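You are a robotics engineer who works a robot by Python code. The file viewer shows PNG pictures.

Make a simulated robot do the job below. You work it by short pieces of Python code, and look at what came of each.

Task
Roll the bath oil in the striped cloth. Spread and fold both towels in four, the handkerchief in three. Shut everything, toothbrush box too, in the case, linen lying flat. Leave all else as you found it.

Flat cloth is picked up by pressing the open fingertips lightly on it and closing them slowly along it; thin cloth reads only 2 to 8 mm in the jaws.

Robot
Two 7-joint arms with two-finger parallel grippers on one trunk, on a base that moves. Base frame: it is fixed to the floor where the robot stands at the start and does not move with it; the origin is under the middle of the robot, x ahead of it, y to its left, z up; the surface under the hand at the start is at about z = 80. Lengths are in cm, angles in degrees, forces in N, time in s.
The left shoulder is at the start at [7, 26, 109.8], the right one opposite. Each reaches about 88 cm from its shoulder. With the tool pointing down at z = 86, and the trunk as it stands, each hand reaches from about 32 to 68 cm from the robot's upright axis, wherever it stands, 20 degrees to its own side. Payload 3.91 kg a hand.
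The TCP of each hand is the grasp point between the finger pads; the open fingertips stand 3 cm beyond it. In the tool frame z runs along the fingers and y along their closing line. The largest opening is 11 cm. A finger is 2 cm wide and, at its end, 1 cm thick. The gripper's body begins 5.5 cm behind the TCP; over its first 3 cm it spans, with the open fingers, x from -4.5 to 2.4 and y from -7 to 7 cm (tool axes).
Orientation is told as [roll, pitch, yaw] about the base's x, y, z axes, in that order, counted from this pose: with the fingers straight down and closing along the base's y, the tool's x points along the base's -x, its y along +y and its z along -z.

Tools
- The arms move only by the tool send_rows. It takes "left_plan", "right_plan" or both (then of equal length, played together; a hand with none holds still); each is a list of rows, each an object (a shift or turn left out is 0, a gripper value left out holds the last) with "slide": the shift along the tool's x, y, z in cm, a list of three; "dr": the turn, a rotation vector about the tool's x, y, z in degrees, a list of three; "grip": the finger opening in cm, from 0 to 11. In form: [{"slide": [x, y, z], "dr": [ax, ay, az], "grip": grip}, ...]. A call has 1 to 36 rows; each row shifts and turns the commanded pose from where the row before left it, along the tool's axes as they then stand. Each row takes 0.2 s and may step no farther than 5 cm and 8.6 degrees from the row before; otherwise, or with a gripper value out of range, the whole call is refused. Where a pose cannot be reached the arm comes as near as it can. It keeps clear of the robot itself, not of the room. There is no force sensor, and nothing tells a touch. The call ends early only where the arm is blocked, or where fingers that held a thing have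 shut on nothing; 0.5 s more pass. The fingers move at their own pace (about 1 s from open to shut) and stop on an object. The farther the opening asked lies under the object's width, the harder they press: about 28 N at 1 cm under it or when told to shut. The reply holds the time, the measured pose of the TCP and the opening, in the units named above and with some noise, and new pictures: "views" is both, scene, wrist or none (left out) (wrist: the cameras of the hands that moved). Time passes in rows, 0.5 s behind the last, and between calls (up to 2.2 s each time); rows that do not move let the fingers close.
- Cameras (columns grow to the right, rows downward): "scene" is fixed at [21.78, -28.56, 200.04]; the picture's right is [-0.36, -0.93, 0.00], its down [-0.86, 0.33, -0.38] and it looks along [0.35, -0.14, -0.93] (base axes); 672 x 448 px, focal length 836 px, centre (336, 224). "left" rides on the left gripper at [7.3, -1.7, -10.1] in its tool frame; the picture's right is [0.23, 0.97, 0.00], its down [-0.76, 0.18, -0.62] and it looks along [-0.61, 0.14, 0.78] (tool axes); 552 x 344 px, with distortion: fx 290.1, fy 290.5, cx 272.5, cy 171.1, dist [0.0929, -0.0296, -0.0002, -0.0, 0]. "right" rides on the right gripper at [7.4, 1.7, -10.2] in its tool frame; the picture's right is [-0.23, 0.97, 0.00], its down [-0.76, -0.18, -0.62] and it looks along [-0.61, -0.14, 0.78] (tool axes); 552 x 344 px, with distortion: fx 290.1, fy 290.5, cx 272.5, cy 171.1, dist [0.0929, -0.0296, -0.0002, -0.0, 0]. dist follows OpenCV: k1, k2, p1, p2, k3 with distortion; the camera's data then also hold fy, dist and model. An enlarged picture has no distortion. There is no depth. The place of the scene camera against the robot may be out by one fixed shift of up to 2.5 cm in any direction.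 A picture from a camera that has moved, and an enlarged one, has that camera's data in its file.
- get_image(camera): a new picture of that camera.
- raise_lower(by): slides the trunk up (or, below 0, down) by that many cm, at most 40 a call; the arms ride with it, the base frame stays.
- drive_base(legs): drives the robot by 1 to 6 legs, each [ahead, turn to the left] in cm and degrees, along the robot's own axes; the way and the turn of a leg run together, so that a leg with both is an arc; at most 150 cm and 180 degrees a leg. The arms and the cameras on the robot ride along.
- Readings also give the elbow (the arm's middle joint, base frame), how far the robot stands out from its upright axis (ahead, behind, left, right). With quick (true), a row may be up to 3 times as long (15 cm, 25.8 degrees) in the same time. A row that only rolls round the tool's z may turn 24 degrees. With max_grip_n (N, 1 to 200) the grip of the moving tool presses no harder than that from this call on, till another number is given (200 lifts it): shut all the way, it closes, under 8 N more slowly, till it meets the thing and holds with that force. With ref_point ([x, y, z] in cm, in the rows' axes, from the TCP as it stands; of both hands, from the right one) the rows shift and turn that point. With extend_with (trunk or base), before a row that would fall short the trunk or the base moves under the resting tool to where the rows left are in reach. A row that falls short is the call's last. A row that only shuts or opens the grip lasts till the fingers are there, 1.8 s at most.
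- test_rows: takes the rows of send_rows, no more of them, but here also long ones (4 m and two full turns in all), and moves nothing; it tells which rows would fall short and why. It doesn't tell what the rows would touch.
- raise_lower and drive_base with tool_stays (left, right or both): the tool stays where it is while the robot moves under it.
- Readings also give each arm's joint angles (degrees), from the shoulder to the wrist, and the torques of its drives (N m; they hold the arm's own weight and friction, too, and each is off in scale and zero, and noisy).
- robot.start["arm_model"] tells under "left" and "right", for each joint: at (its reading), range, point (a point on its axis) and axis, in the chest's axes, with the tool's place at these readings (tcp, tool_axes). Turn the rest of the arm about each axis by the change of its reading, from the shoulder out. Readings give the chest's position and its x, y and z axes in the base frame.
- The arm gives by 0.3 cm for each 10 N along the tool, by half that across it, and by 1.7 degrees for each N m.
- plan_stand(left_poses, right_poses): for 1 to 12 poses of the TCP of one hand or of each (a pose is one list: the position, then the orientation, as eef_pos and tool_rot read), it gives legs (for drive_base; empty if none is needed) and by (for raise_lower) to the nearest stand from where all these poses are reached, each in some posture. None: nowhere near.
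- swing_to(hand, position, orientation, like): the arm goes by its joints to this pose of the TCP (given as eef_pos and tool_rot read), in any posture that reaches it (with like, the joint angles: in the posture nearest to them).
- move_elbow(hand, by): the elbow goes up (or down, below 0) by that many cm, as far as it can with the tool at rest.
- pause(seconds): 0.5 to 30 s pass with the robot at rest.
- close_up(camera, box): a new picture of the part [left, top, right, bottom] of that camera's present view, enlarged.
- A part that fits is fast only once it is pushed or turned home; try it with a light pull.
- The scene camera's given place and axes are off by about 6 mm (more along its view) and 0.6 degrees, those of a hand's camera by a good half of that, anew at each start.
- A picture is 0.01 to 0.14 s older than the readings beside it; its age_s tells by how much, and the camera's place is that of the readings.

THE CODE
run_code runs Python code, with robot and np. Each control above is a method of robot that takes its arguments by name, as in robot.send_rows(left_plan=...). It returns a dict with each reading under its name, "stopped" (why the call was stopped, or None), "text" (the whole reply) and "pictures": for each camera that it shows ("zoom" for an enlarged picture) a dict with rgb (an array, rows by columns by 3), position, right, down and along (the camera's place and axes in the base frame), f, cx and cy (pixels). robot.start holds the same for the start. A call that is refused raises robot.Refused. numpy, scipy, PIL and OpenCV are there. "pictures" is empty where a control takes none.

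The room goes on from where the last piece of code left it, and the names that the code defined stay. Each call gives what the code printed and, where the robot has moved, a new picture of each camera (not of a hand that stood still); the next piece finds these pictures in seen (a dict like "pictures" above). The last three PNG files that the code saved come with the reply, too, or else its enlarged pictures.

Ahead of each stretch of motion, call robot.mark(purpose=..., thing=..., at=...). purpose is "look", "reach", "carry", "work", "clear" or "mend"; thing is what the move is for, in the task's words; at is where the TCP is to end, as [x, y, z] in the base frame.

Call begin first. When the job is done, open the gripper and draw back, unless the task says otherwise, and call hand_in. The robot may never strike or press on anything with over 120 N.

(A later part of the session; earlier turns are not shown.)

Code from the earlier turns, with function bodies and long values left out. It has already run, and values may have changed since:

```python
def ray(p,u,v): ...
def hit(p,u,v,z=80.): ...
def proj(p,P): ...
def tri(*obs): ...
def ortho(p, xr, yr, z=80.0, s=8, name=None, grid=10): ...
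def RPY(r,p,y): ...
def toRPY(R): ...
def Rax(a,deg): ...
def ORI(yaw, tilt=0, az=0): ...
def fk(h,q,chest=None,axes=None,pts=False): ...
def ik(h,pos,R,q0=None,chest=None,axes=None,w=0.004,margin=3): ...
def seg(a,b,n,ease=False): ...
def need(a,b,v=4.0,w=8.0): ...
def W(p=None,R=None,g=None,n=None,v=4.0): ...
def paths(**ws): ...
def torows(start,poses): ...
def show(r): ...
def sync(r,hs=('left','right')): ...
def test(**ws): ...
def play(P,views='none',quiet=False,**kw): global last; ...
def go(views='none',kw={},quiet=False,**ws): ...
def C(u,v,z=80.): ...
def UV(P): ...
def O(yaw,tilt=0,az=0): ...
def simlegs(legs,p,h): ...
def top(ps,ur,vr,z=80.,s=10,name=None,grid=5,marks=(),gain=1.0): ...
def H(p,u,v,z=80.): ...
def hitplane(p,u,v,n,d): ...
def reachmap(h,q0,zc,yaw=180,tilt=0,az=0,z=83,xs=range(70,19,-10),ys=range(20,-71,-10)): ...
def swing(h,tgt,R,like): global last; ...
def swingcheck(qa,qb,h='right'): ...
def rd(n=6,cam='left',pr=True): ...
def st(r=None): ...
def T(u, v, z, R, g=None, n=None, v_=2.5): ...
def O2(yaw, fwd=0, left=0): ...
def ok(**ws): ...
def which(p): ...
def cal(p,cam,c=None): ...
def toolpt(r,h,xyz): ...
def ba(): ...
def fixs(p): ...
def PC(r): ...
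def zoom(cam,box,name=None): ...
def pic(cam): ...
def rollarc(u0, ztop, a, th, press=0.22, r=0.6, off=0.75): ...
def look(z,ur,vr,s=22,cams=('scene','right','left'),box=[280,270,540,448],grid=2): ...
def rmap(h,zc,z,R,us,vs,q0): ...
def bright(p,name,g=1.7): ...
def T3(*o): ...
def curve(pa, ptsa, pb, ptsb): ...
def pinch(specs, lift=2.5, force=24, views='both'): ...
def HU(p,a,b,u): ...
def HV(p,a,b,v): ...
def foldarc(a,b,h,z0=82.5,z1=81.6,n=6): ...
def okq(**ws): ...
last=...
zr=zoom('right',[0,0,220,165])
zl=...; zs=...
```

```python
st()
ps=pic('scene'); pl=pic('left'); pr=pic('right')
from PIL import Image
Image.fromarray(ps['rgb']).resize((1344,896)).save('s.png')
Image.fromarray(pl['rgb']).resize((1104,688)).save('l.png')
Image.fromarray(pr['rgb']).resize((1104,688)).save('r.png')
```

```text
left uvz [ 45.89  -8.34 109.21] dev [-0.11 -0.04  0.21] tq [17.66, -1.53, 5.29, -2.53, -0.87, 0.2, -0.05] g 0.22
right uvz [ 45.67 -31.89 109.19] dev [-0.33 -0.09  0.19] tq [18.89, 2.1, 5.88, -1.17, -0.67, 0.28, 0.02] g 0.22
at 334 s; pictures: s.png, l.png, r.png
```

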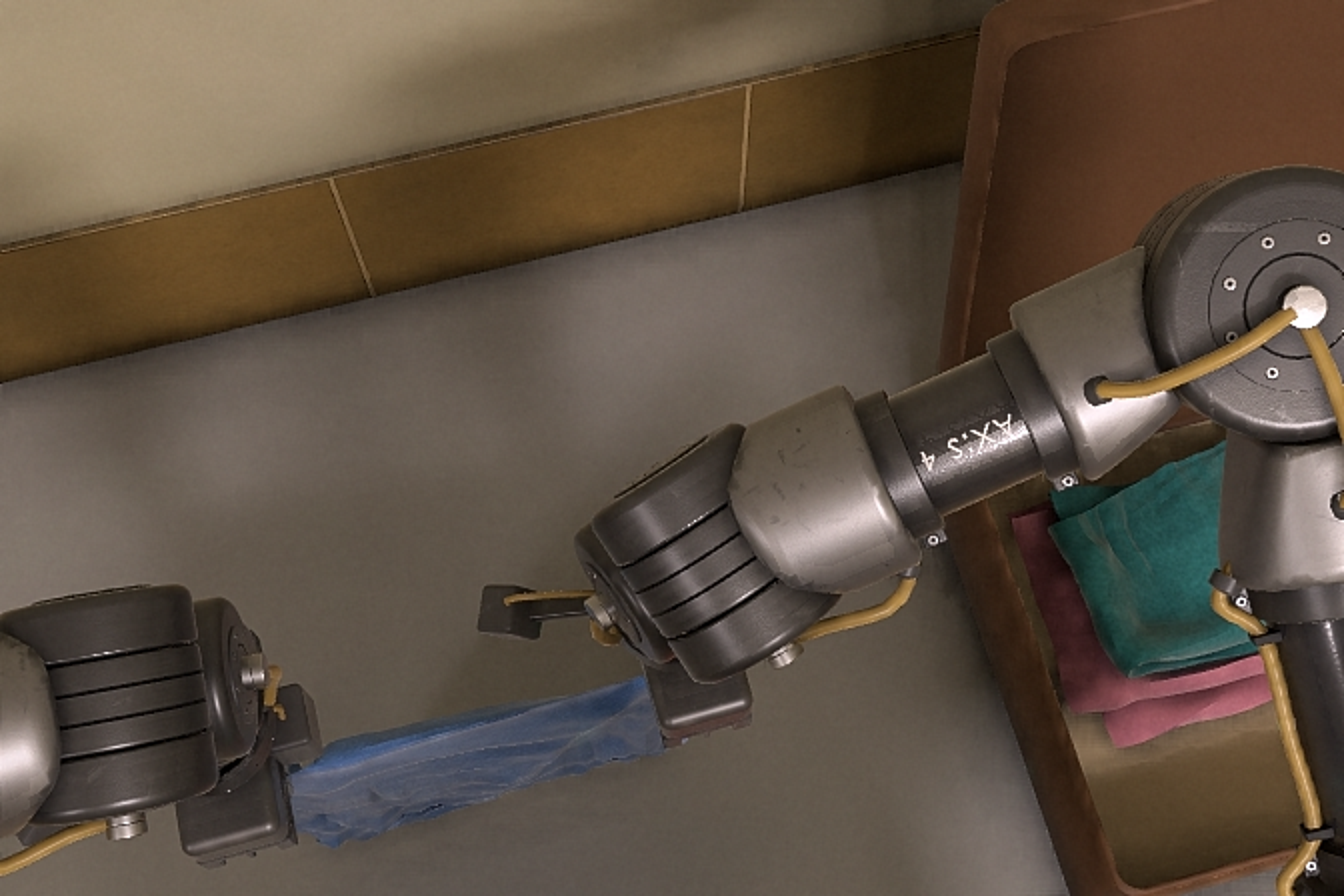

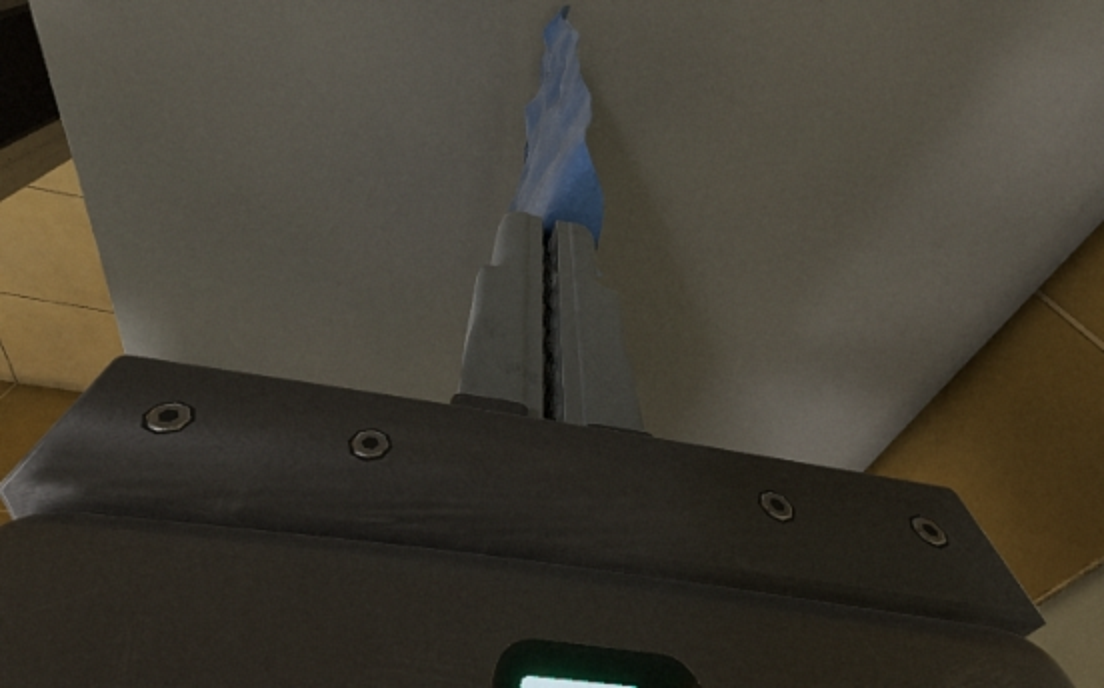

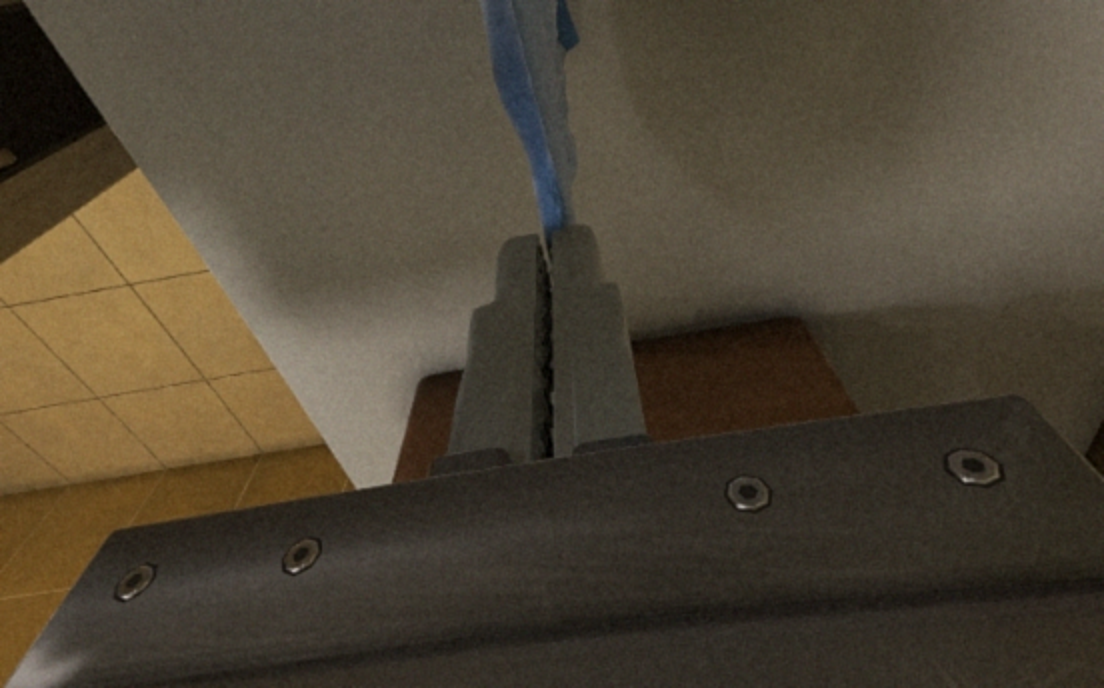

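```python
R=O(270)
def both(pts,vl=-8.3,vr=-31.8,g=None):
    return dict(left=[T(u,vl,z,R,g,v_=s) for u,z,s in pts],right=[T(u,vr,z,R,g,v_=s) for u,z,s in pts])
P=both([(47,104.0,1.2),(50.5,101.7,1.6),(58,94.8,1.8)])
if ok(**P):
    robot.mark(purpose='work',thing='handkerchief',at=list(C(58,-31.8,97.8)))
    r=go(views='both',quiet=True,**P);st()
    pp=PC(r)
    for k in pp: Image.fromarray(pp[k]['rgb']).resize((pp[k]['rgb'].shape[1]*2,pp[k]['rgb'].shape[0]*2)).save(k+'.png')
```

```text
left uvz [57.91 -8.37 98.01] dev [-0.09 -0.07  0.21] tq [23.39, 0.81, 5.74, -1.66, -0.61, -0.16, 0.05] g 0.22
right uvz [ 57.72 -31.86  98.  ] dev [-0.28 -0.06  0.2 ] tq [23.07, 1.85, 5.97, -0.43, -0.43, 0.04, 0.06] g 0.22
at 337 s; pictures: scene, right, left, scene.png, right.png, left.png
```

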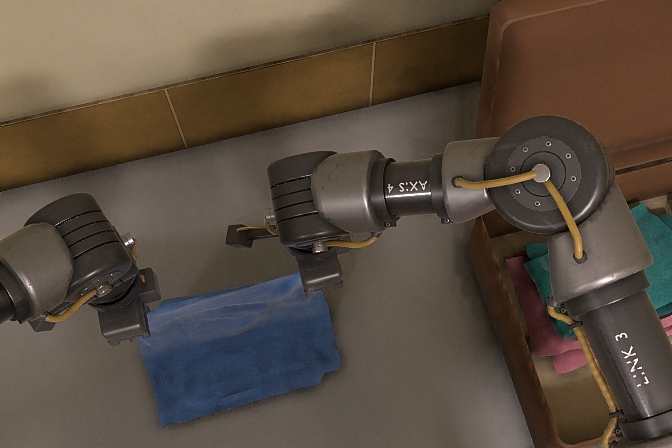

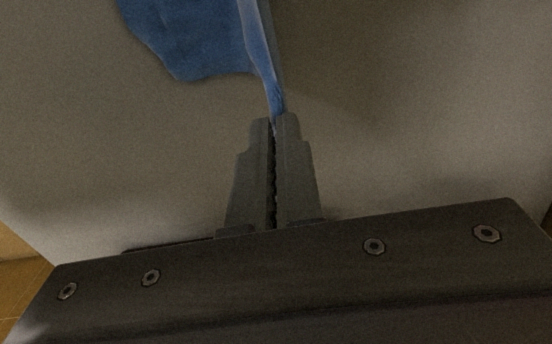

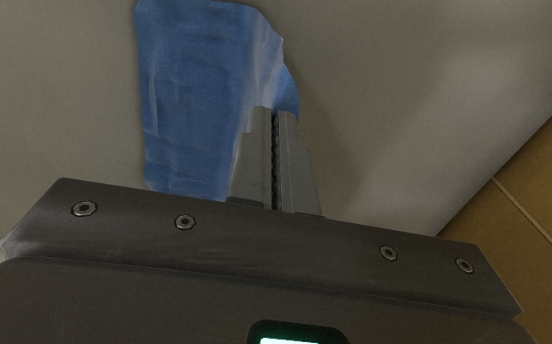

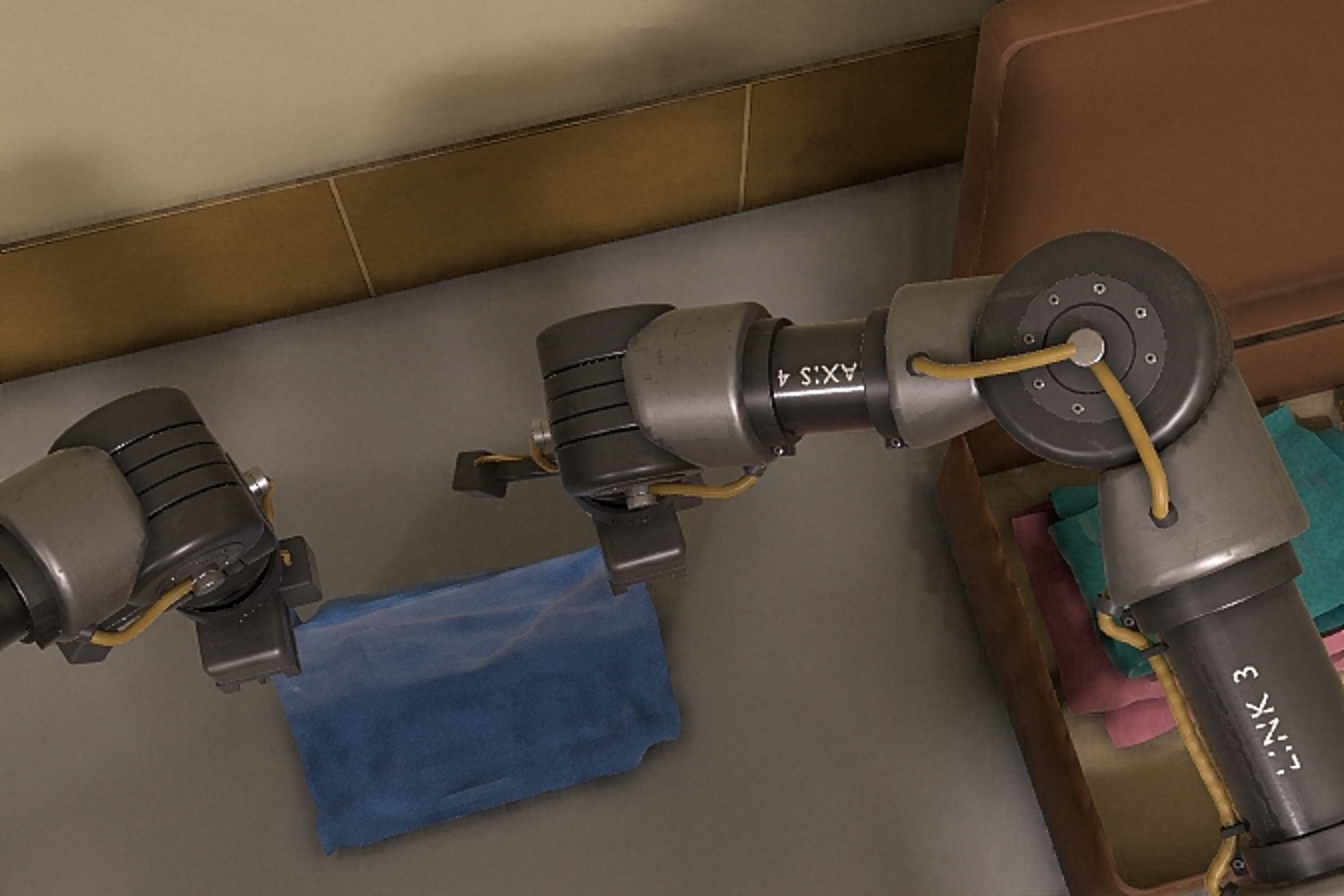

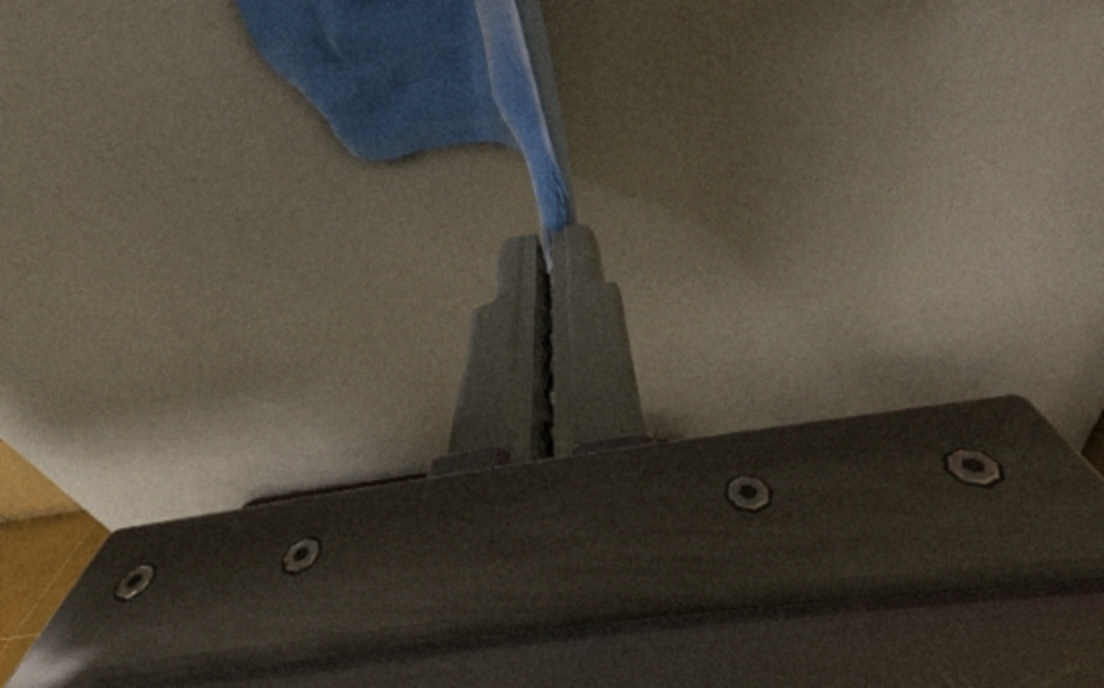

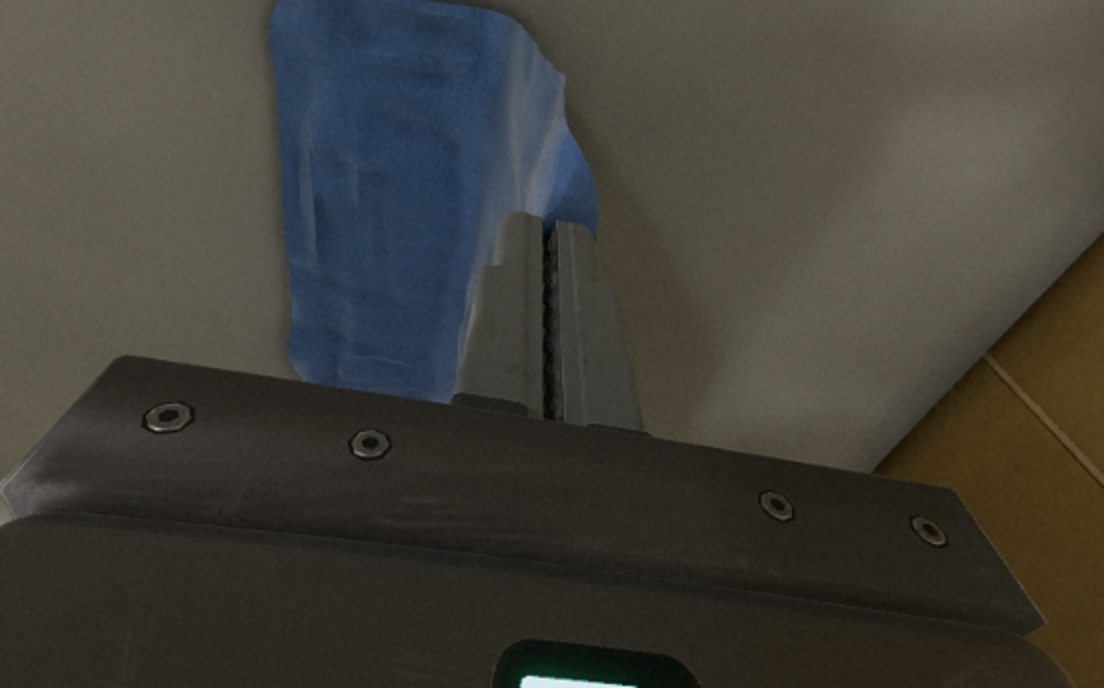

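```python
z=zoom('scene',[110,240,380,440],'z.png')
top(z,(38,68),(-42,2),80.2,24,'t1.png',gain=1.3)
top(pp['left'],(38,68),(-42,2),80.2,24,'t2.png',gain=1.3)
```

```text
at 337 s; pictures: z.png, t1.png, t2.png
```

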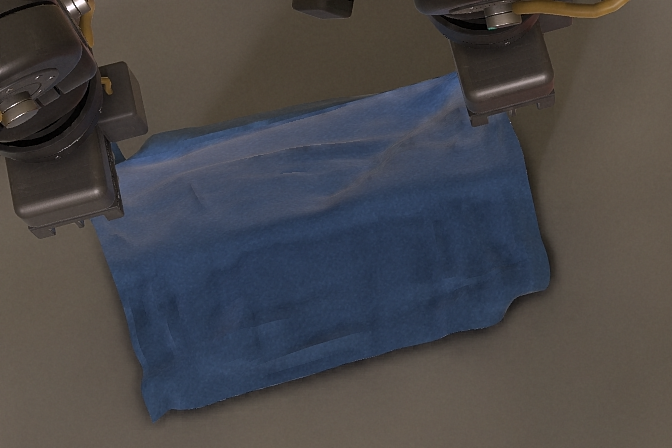

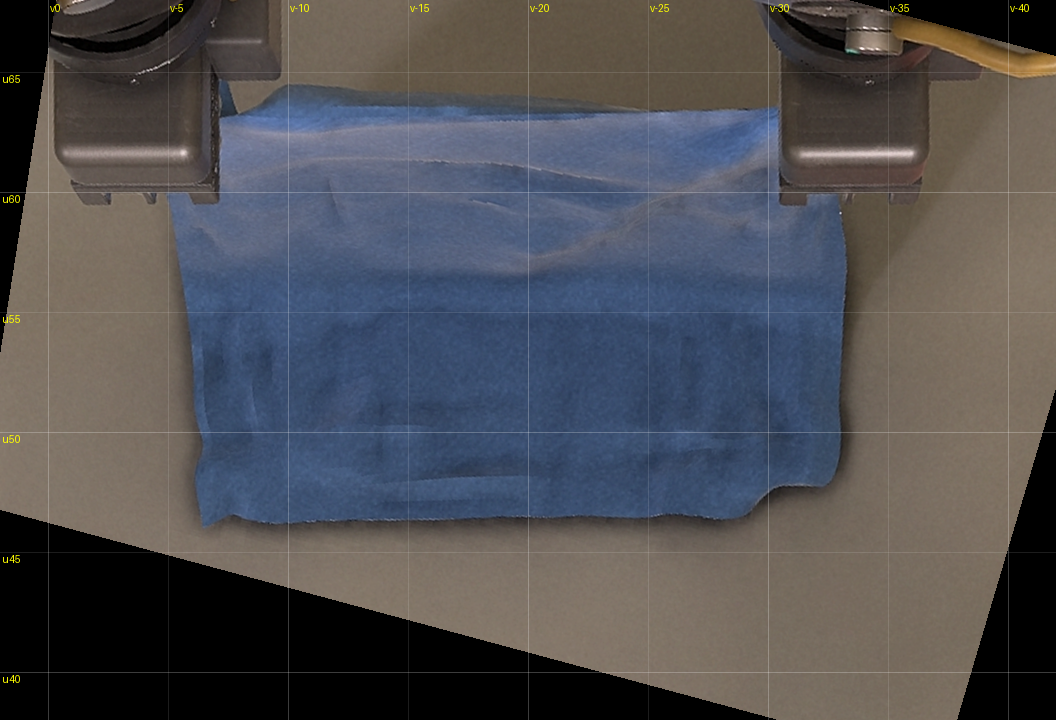

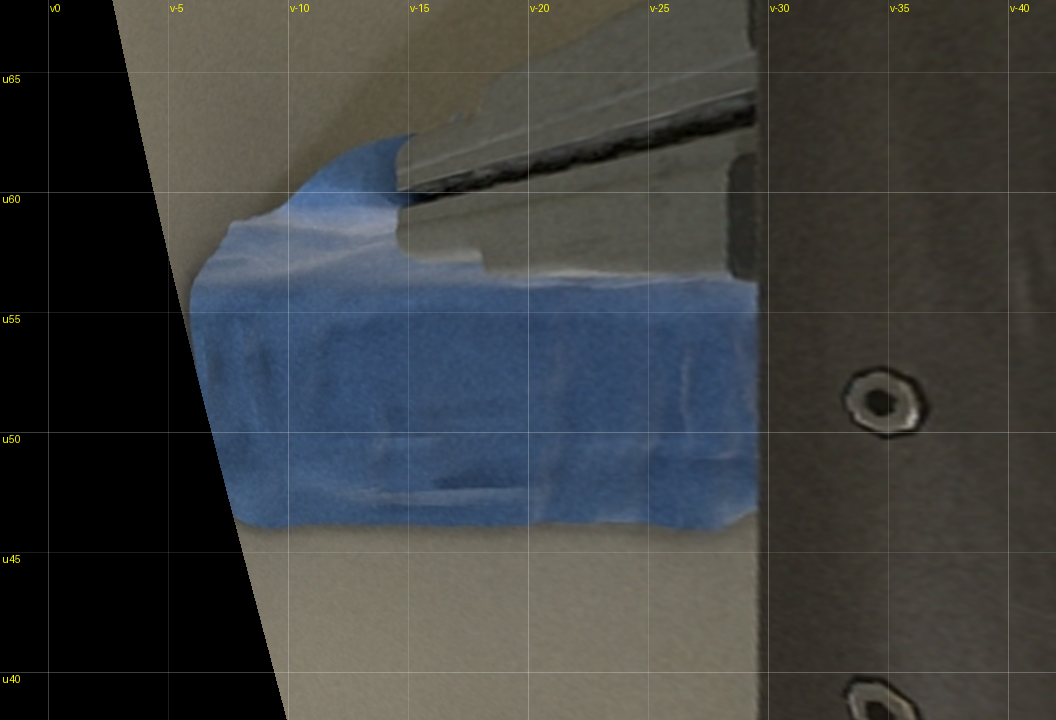

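```python
P=both([(55.3,95.2,1.5),(52.6,94.8,1.5),(43.9,86.0,1.7)])
if ok(**P):
    robot.mark(purpose='work',thing='handkerchief',at=list(C(43.9,-31.8,89)))
    r=go(views='both',quiet=True,**P);st()
    pp=PC(r)
    z=zoom('scene',[110,240,380,440],'z.png')
    top(z,(38,68),(-42,2),80.5,24,'t1.png',gain=1.3)
    bright(pp['left'],'l.png',1.4)
```

```text
left uvz [43.81 -8.32 89.14] dev [-0.09 -0.02  0.14] tq [19.23, 0.79, 4.76, 1.1, -0.78, 0.03, 0.01] g 0.22
right uvz [ 43.65 -31.87  89.09] dev [-0.25 -0.07  0.09] tq [19.88, 0.84, 5.3, 1.76, -0.61, 0.12, 0.15] g 0.22
at 340 s; pictures: scene, right, left, z.png, t1.png, l.png
```

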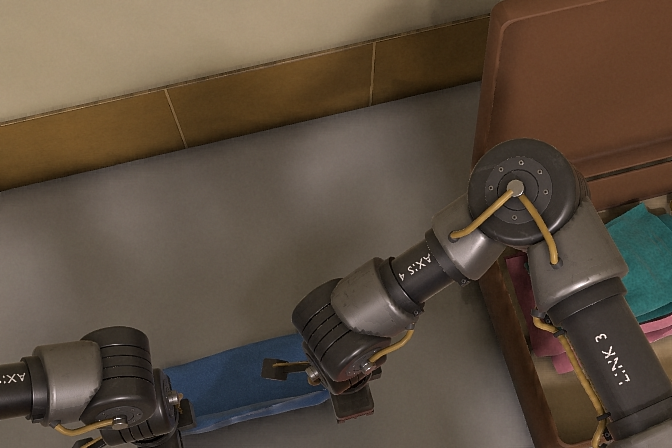

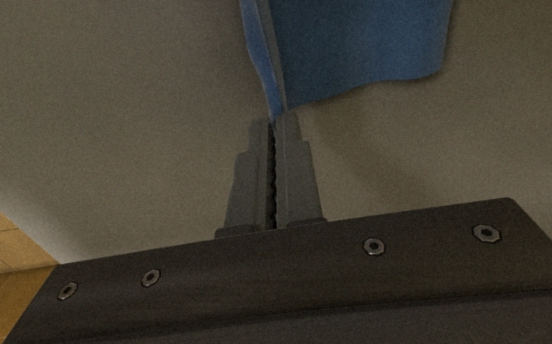

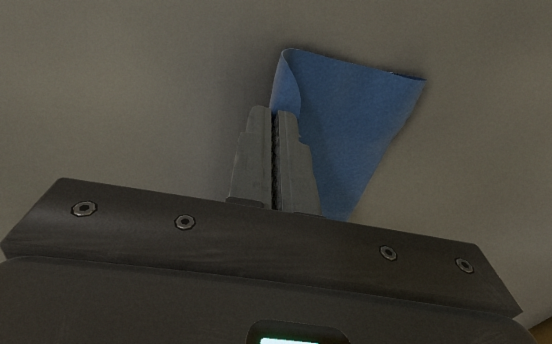

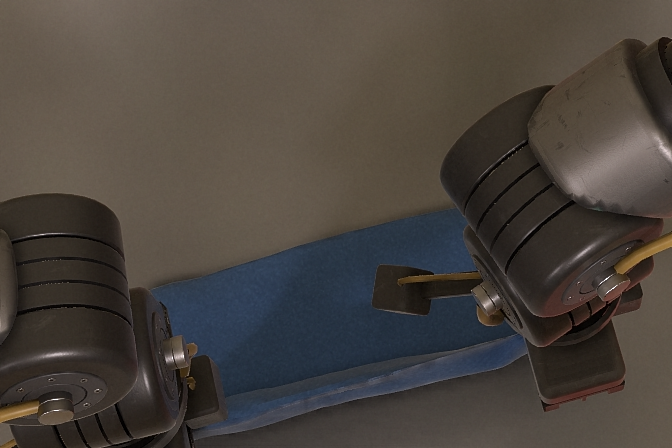

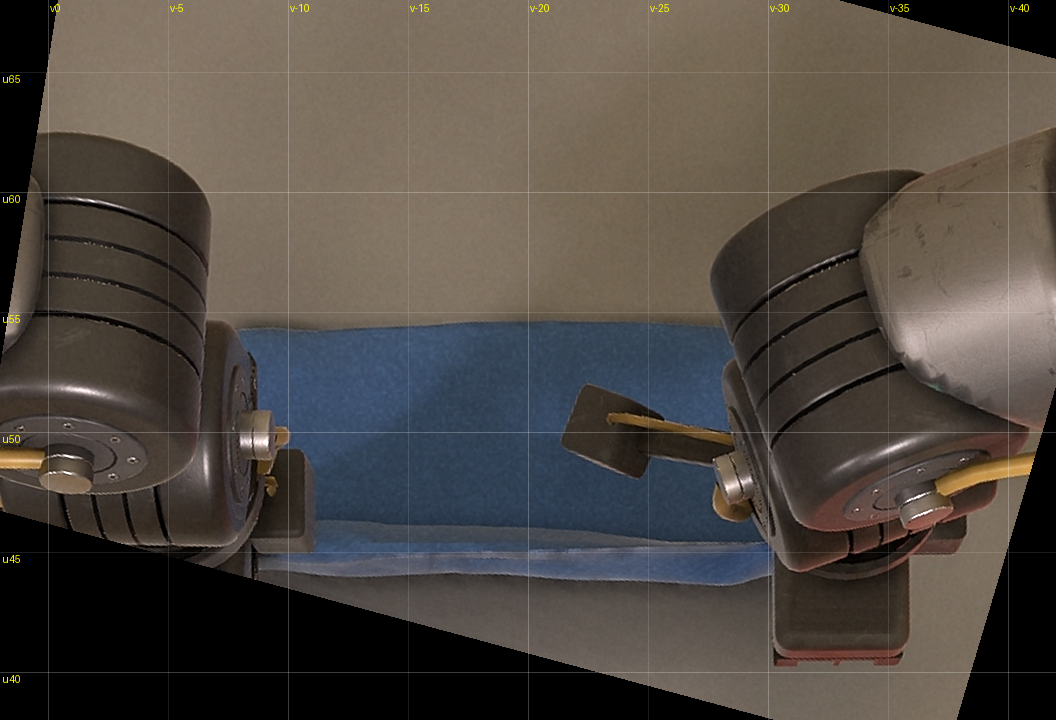

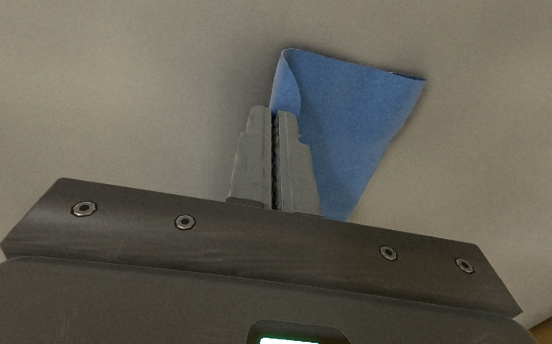

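```python
a=zoom('left',[220,20,440,157]);bright(a,'a.png',1.5)
b=zoom('right',[200,0,470,168]);bright(b,'b.png',1.7)
top(pp['left'],(38,60),(-30,0),80.5,30,'t2.png',gain=1.3)
print(H(pp['left'],288,49,80.8),H(pp['left'],426,81,80.5),H(pp['right'],440,72,80.5))
```

```text
[44.32 -5.79 80.8 ] [53.84 -5.87 80.5 ] [ 53.89 -33.32  80.5 ]
at 340 s; pictures: a.png, b.png, t2.png
```

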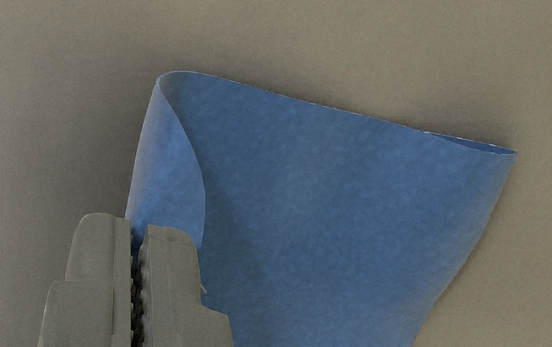

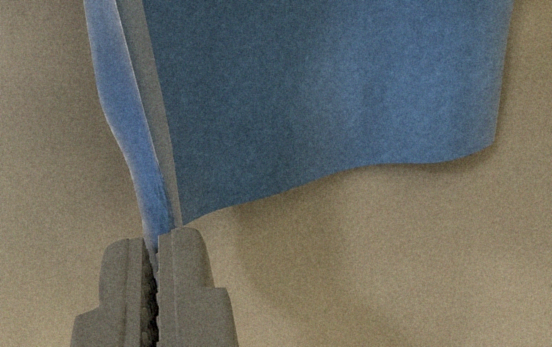

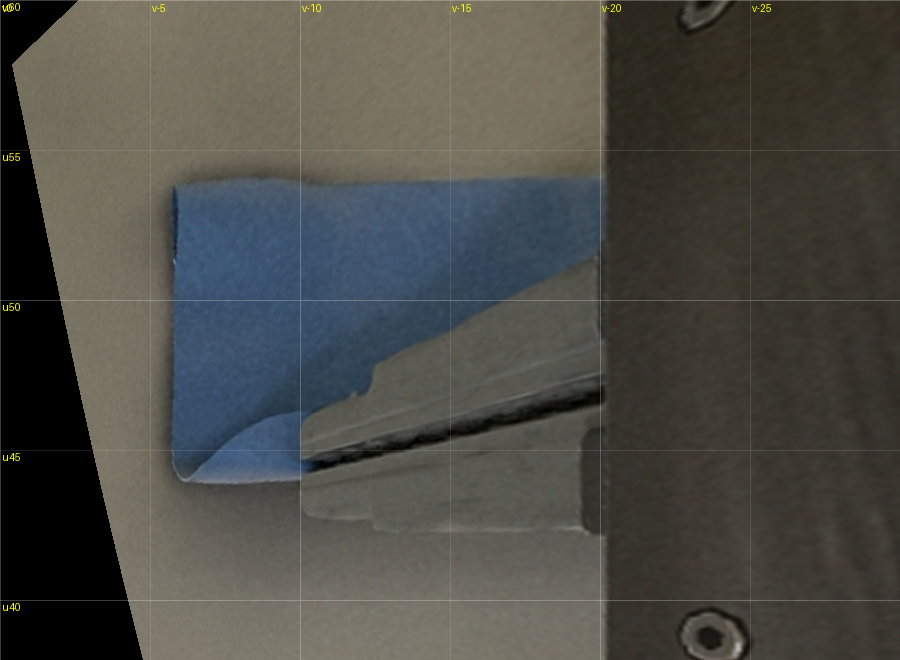

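```python
P=both([(46.5,86.4,1.5),(49.5,85.4,1.5),(51.6,83.9,1.3),(52.4,83.1,1.0)])
if ok(**P):
    robot.mark(purpose='work',thing='handkerchief',at=list(C(51.5,-31.8,84)))
    r=go(views='both',quiet=True,**P);st()
    pp=PC(r)
    z=zoom('scene',[110,240,380,440])
    top(z,(38,68),(-42,2),80.5,24,'t1.png',gain=1.3)
    a=zoom('left',[170,20,390,157]);bright(a,'a.png',1.5)
    b=zoom('right',[130,0,400,168]);bright(b,'b.png',1.7)
```

```text
left uvz [52.38 -8.36 86.24] dev [-0.02 -0.06  0.14] tq [21.72, 1.51, 5.42, -0.45, -0.6, -0.14, -0.01] g 0.22
right uvz [ 52.21 -31.85  86.25] dev [-0.19 -0.05  0.15] tq [22.4, 0.97, 5.74, 0.08, -0.51, 0.06, 0.01] g 0.22
at 342 s; pictures: scene, right, left, t1.png, a.png, b.png
```

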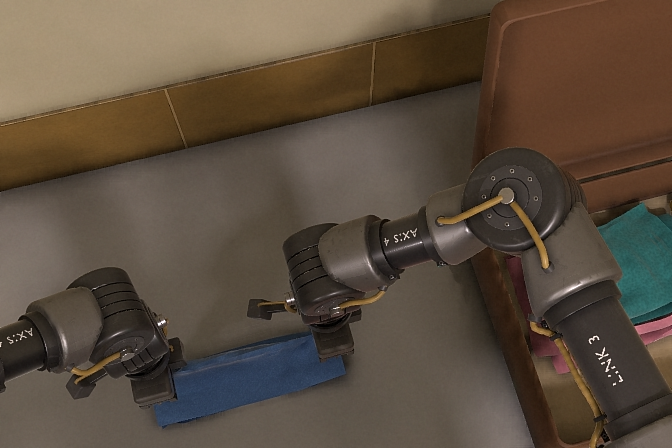

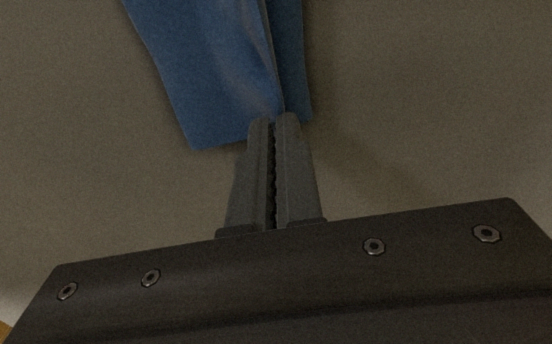

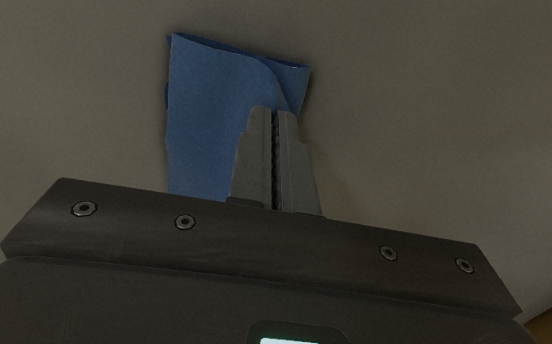

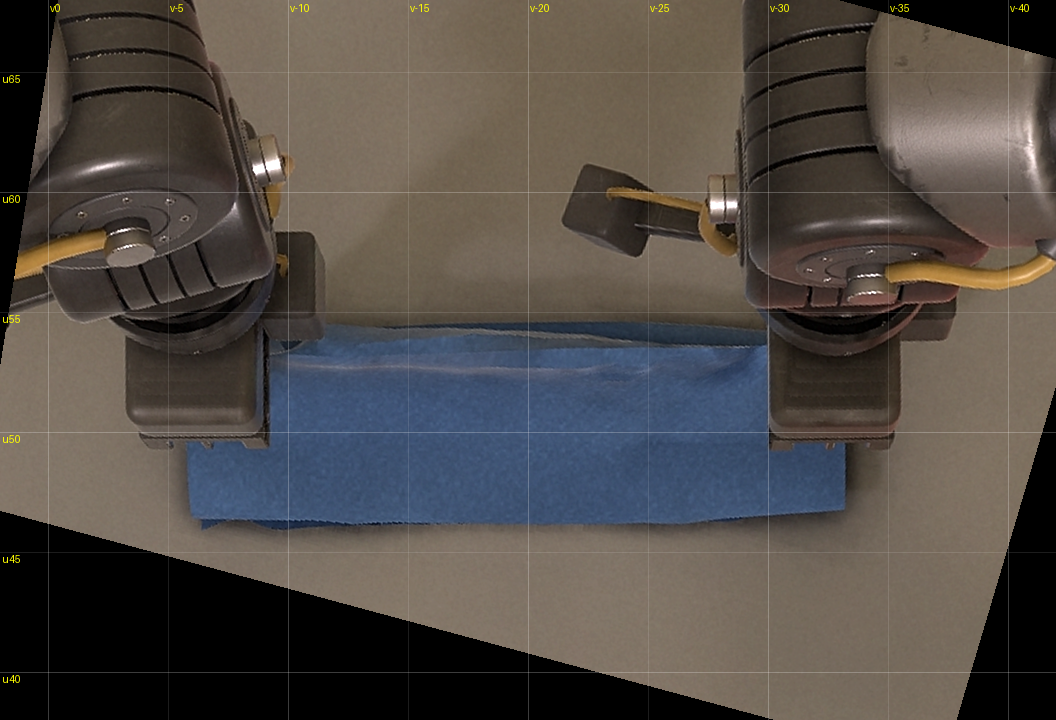

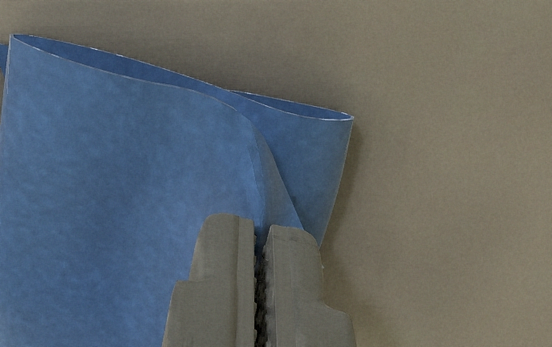

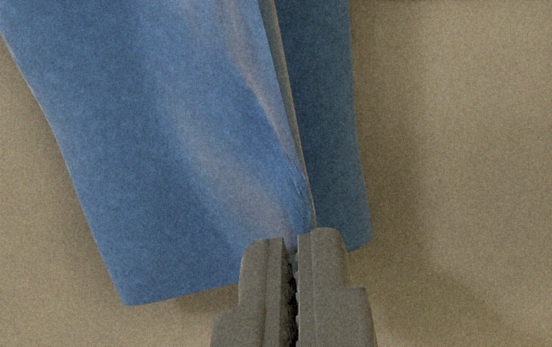

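```python
def both2(pts,vl=-8.3,vr=-31.8):
    return dict(left=[T(u,vl,z,R,g,n=n) for u,z,g,n in pts],right=[T(u,vr,z,R,g,n=n) for u,z,g,n in pts])
P=both2([(52.6,81.9,None,1),(52.5,80.9,None,2),(52.9,80.9,1.6,2),(53.3,81.1,3.0,2),(53.4,81.4,3.2,1),(53.2,84.0,3.6,2)])
if ok(**P):
    robot.mark(purpose='work',thing='handkerchief',at=list(C(53.2,-31.8,87)))
    r=go(views='both',quiet=True,**P);st()
    pp=PC(r)
    z=zoom('scene',[110,240,380,440])
    top(z,(38,68),(-42,2),80.5,24,'t1.png',gain=1.3)
    a=zoom('left',[150,20,400,175]);bright(a,'a.png',1.5)
    b=zoom('right',[130,0,420,180]);bright(b,'b.png',1.7)
```

```text
left uvz [53.16 -8.28 87.18] dev [-0.04  0.02  0.18] tq [22.54, -0.33, 6.25, -0.41, -0.09, 0.12, -0.03] g 3.72
right uvz [ 52.98 -31.91  87.16] dev [-0.22 -0.11  0.16] tq [22.27, -0.15, 6.77, 0.46, 0.12, 0.1, -0.02] g 3.72
at 345 s; pictures: scene, right, left, t1.png, a.png, b.png
```

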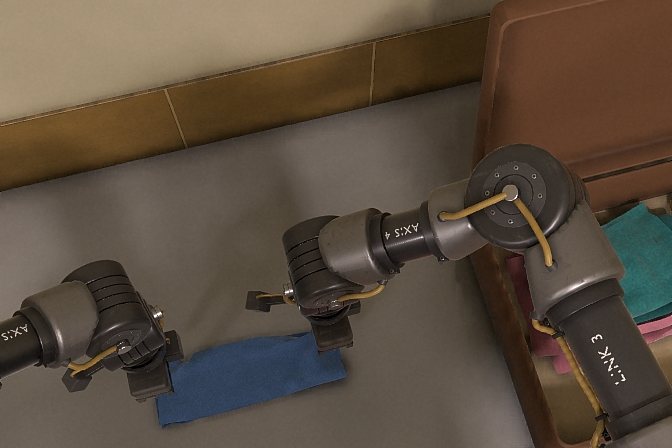

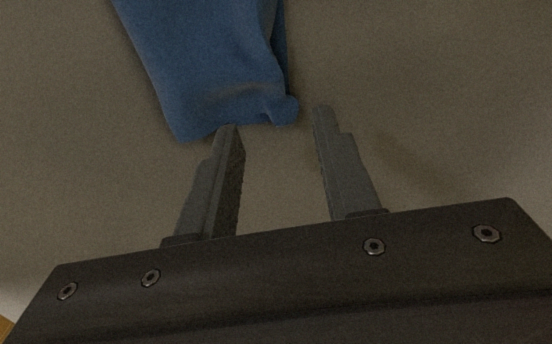

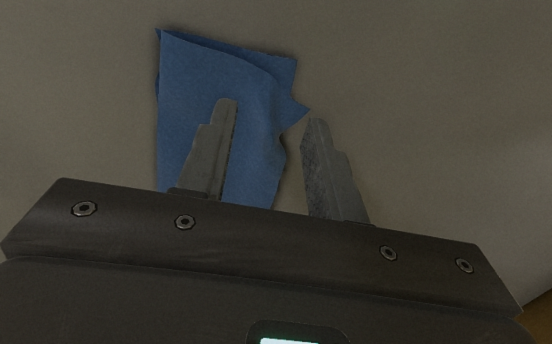

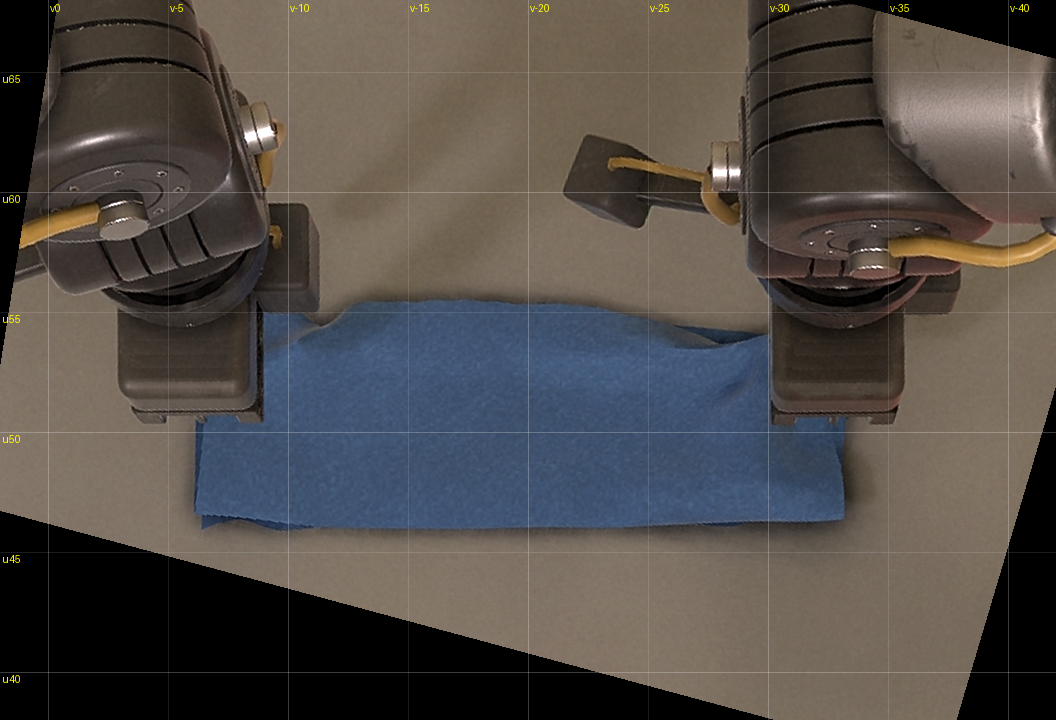

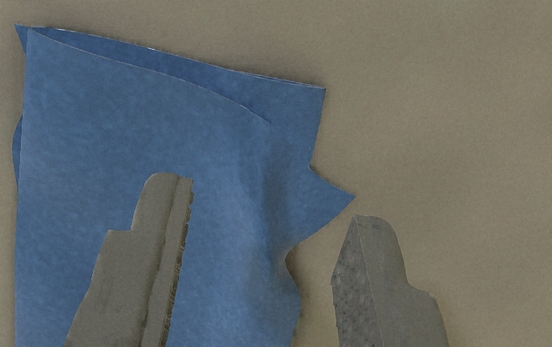

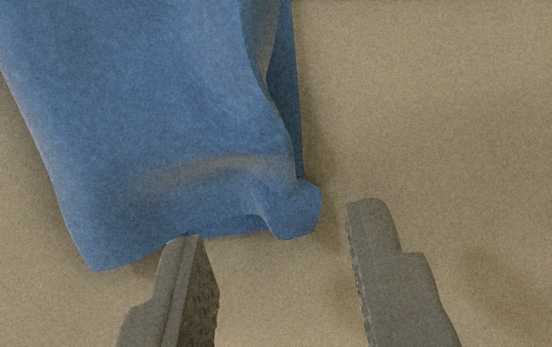

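```python
top(pp['left'],(43,59),(-18,-2),80.4,50,'t2.png',gain=1.5,grid=1)
top(pp['right'],(43,59),(-38,-22),80.4,50,'t3.png',gain=1.8,grid=1)
print(last['text'])
print(robot.start['arm_model']['left'])
```

```text
clock: 345.0
left_eef_pos: [51.98, -13.88, 87.18]
left_tool_rot: [0.1, -0.2, -96.0]
left_grip_width: 3.72
left_joint angles: [93.2, 25.0, -122.2, 102.2, -58.9, -3.5, 75.0]
left_joint torques: [22.54, -0.33, 6.25, -0.41, -0.09, 0.12, -0.03]
left_elbow: [46.9, 5.6, 126.0]
right_eef_pos: [49.29, -37.36, 87.16]
right_tool_rot: [0.1, -0.1, -96.0]
right_grip_width: 3.72
right_joint angles: [92.9, -1.2, -121.8, 89.0, -58.3, 3.3, -89.3]
right_joint torques: [22.27, -0.15, 6.77, 0.46, 0.12, 0.1, -0.02]
right_elbow: [43.1, -56.6, 126.0]
left joints allow a turn about the tool's z of: [250.0, -100.0]
right joints allow a turn about the tool's z of: [270.0, -90.0]
trunk travel left (down, up): [-76.6, 17.4]
robot x, y, heading: [0.91, -30.15, -5.6]
stands out: [55.0, 28.0, 47.0, 33.0]
chest position: [0.79, -29.64, 125.68]
chest axes: [[0.9951, -0.0984, -0.0003], [0.0984, 0.9951, -0.0001], [0.0003, 0.0001, 1.0]]
{'at': [135.03, -2.28, -111.68, 113.95, -49.63, 31.98, -150.83], 'range': [[-66.0, 170.0], [-23.0, 147.0], [-147.0, 147.0], [2.0, 144.0], [-84.0, 84.0], [-115.0, 115.0], [-172.0, 172.0]], 'point': [[6.98, 18.8, 0.0], [6.98, 26.04, 0.0], [15.0, 25.59, 8.03], [34.43, 21.66, 25.87], [35.07, 1.06, 14.76], [38.65, -0.94, 8.19], [38.65, -0.94, 2.69]], 'axis': [[0.0, -1.0, 0.0002], [-0.7076, 0.0002, 0.7066], [-0.706, 0.0396, -0.7071], [0.668, 0.3689, -0.6463], [-0.7407, 0.4132, -0.5297], [0.4872, 0.8733, -0.0001], [0.0, 0.0001, 1.0]], 'slides': [False, False, False, False, False, False, False], 'tcp': [38.65, -0.94, -10.81], 'tool_axes': [[-1.0, -0.0003, 0.0], [-0.0003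, 1.0, -0.0001], [0.0, -0.0001, -1.0]]}
at 345 s; pictures: t2.png, t3.png
```

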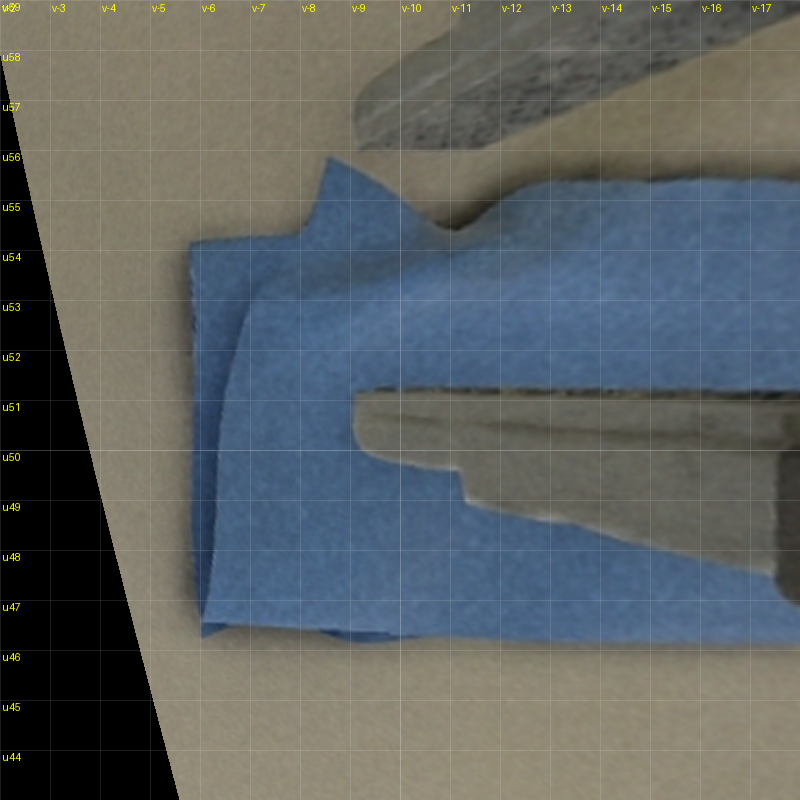

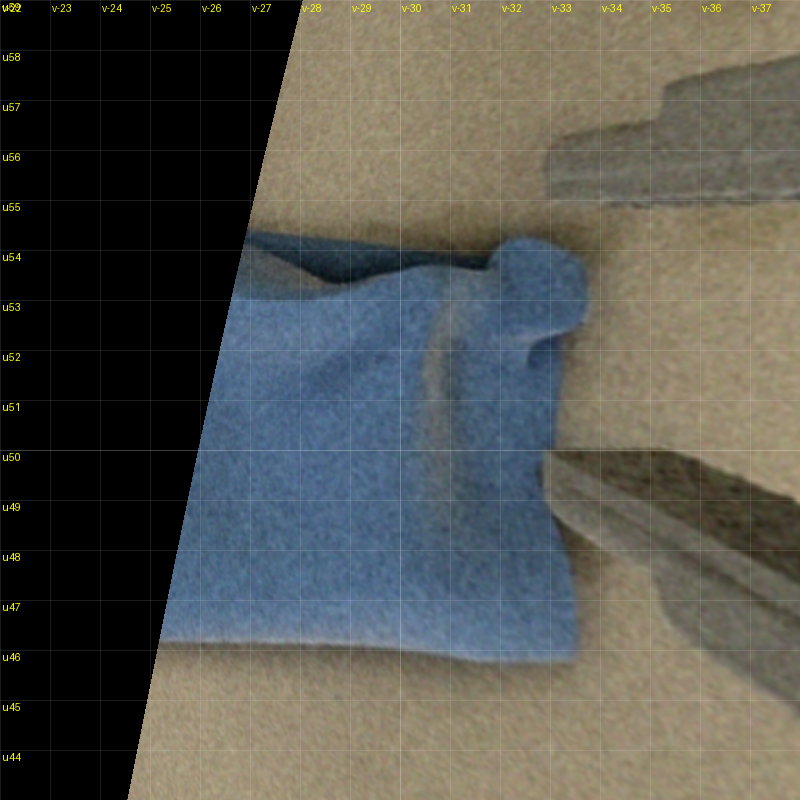

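```python
def after(leg,dz=0):
    x,y,h=last['robot x, y, heading'];d,t=leg
    a=np.radians(h);b=np.radians(t)
    ch=d*np.sinc(b/2/np.pi)
    nx,ny=x+ch*np.cos(a+b/2),y+ch*np.sin(a+b/2)
    Rz=Rax([0,0,1],t)
    c=np.array(last['chest position'])-[x,y,0];c=Rz@c+[nx,ny,dz]
    A=(Rz@np.array(last['chest axes']).T).T
    mv=lambda p:Rz@(np.array(p)-[x,y,0])+[nx,ny,dz]
    return c,A,mv,Rz
for leg in ([0,-30],[0,-40],[-5,-35],[-5,-45]):
    c,A,mv,Rz=after(leg);print(leg,UV(c).round(1))
    for h,v in(('left',-62.5),('right',-85.5)):
        q=np.array(last[h+'_joint angles'])
        for u,z in((33,103),(31,89),(38,81)):
            q,e,a=ik(h,C(u,v,z+3),O(270),q,c,A)
            _,_,Pj=fk(h,q,c,A,True)
            print('  ',h,u,z,q.round(0),round(e,1),round(a,1),'elb',UV(Pj[3]).round(0))
```

```text
[0, -30] [  4.2 -29.4 125.7]
   left 33 103 [106. -20. -95.  81. -81.  16. 132.] 0.6 1.0 elb [ 44. -40. 135.]
   left 31 89 [ 84. -20. -97.  79. -81.  -5. 128.] 1.4 2.7 elb [ 45. -41. 122.]
   left 38 81 [ 72. -20. -95.  56. -81. -15. 105.] 0.1 0.2 elb [ 44. -40. 115.]
   right 33 103 [ 123.   38. -134.  102.  -63.   20. -151.] 0.0 0.0 elb [ 10. -88. 141.]
   right 31 89 [ 107.   40. -137.  102.  -53.    6. -151.] 0.0 0.0 elb [ 12. -90. 132.]
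   right 38 81 [  94.   28. -136.   80.  -46.   10. -155.] 0.0 0.0 elb [ 20. -86. 126.]
[0, -40] [  4.3 -29.4 125.7]
   left 33 103 [107. -10. -98.  93. -78.  16. 143.] 0.0 0.0 elb [ 47. -44. 136.]
   left 31 89 [  93.  -15. -109.   89.  -70.    3.  143.] 0.0 0.0 elb [ 46. -46. 126.]
   left 38 81 [  86.  -10. -118.   78.  -63.    1.  129.] 0.0 0.0 elb [ 48. -44. 121.]
   right 33 103 [ 120.   22. -134.   92.  -57.   27. -153.] 0.0 0.0 elb [ 10. -84. 142.]
   right 31 89 [ 105.   23. -137.   91.  -49.   13. -153.] 0.0 0.0 elb [ 12. -86. 133.]
   right 38 81 [  92.   11. -139.   67.  -44.   19. -156.] 0.0 0.0 elb [ 19. -82. 125.]
[-5, -35] [ -0.5 -27.9 125.7]
   left 33 103 [ 107.  -14. -100.   78.  -79.   19.  128.] 0.0 0.0 elb [ 41. -40. 135.]
   left 31 89 [  92.  -18. -110.   75.  -71.    7.  129.] 0.0 0.0 elb [ 41. -42. 126.]
   left 38 81 [  84.  -16. -120.   61.  -63.    8.  115.] 0.0 0.0 elb [ 42. -41. 121.]
   right 33 103 [ 120.   22. -139.   85.  -55.   30. -154.] 0.0 0.0 elb [ 10. -82. 142.]
   right 31 89 [ 105.   24. -141.   85.  -47.   17. -153.] 0.0 0.0 elb [ 11. -84. 133.]
   right 38 81 [  91.   11. -143.   59.  -42.   26. -156.] 0.0 0.0 elb [ 18. -79. 124.]
[-5, -45] [ -0.2 -27.6 125.7]
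   left 33 103 [ 107.   -2. -101.   92.  -78.   17.  139.] 0.0 0.0 elb [ 46. -43. 136.]
   left 31 89 [  93.   -6. -110.   88.  -70.    3.  139.] 0.0 0.0 elb [ 45. -45. 126.]
   left 38 81 [  86.   -3. -118.   76.  -62.    2.  125.] 0.0 0.0 elb [ 47. -43. 121.]
   right 33 103 [ 117.    5. -144.   72.  -47.   41. -155.] 0.0 0.0 elb [ 10. -77. 141.]
   right 31 89 [ 103.    8. -144.   72.  -42.   27. -155.] 0.0 0.0 elb [ 11. -79. 132.]
   right 38 81 [  83.   -7. -144.   30.  -50.   39. -169.] 0.2 0.3 elb [ 17. -72. 119.]
at 345 s; pictures: none, as the robot has not moved
```

```python
robot.mark(purpose='reach',thing='handkerchief',at=list(C(53.8,-31.6,83)))
r=pinch({'left':(54.4,-8.3,80.0,R,4.0,-1.7,0),'right':(53.8,-31.6,80.0,R,3.4,-1.4,0)},lift=3.0,force=26)
pp=PC(r)
z=zoom('scene',[110,240,380,440])
top(z,(38,68),(-42,2),80.5,24,'t1.png',gain=1.3)
a=zoom('left',[150,20,400,175]);bright(a,'a.png',1.5)
b=zoom('right',[130,0,420,180]);bright(b,'b.png',1.7)
```

```text
left uvz [54.33 -8.34 83.26] dev [-0.07 -0.04  0.26] tq [21.31, 0.59, 5.48, -0.09, -0.04, 0.1, 0.01] g 4.0
right uvz [ 53.54 -31.71  83.21] dev [-0.26 -0.11  0.21] tq [22.5, 0.01, 6.5, 0.64, 0.08, 0.02, -0.01] g 3.41
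left uvz [52.67 -8.36 86.16] dev [-0.03 -0.06  0.16] tq [21.74, -0.17, 6.32, -0.22, -0.07, 0.04, -0.01] g 0.15
right uvz [ 52.16 -31.67  86.12] dev [-0.24 -0.07  0.12] tq [21.87, -0.18, 6.54, 0.84, 0.03, -0.12, 0.02] g 0.25
at 349 s; pictures: scene, right, left, t1.png, a.png, b.png
```

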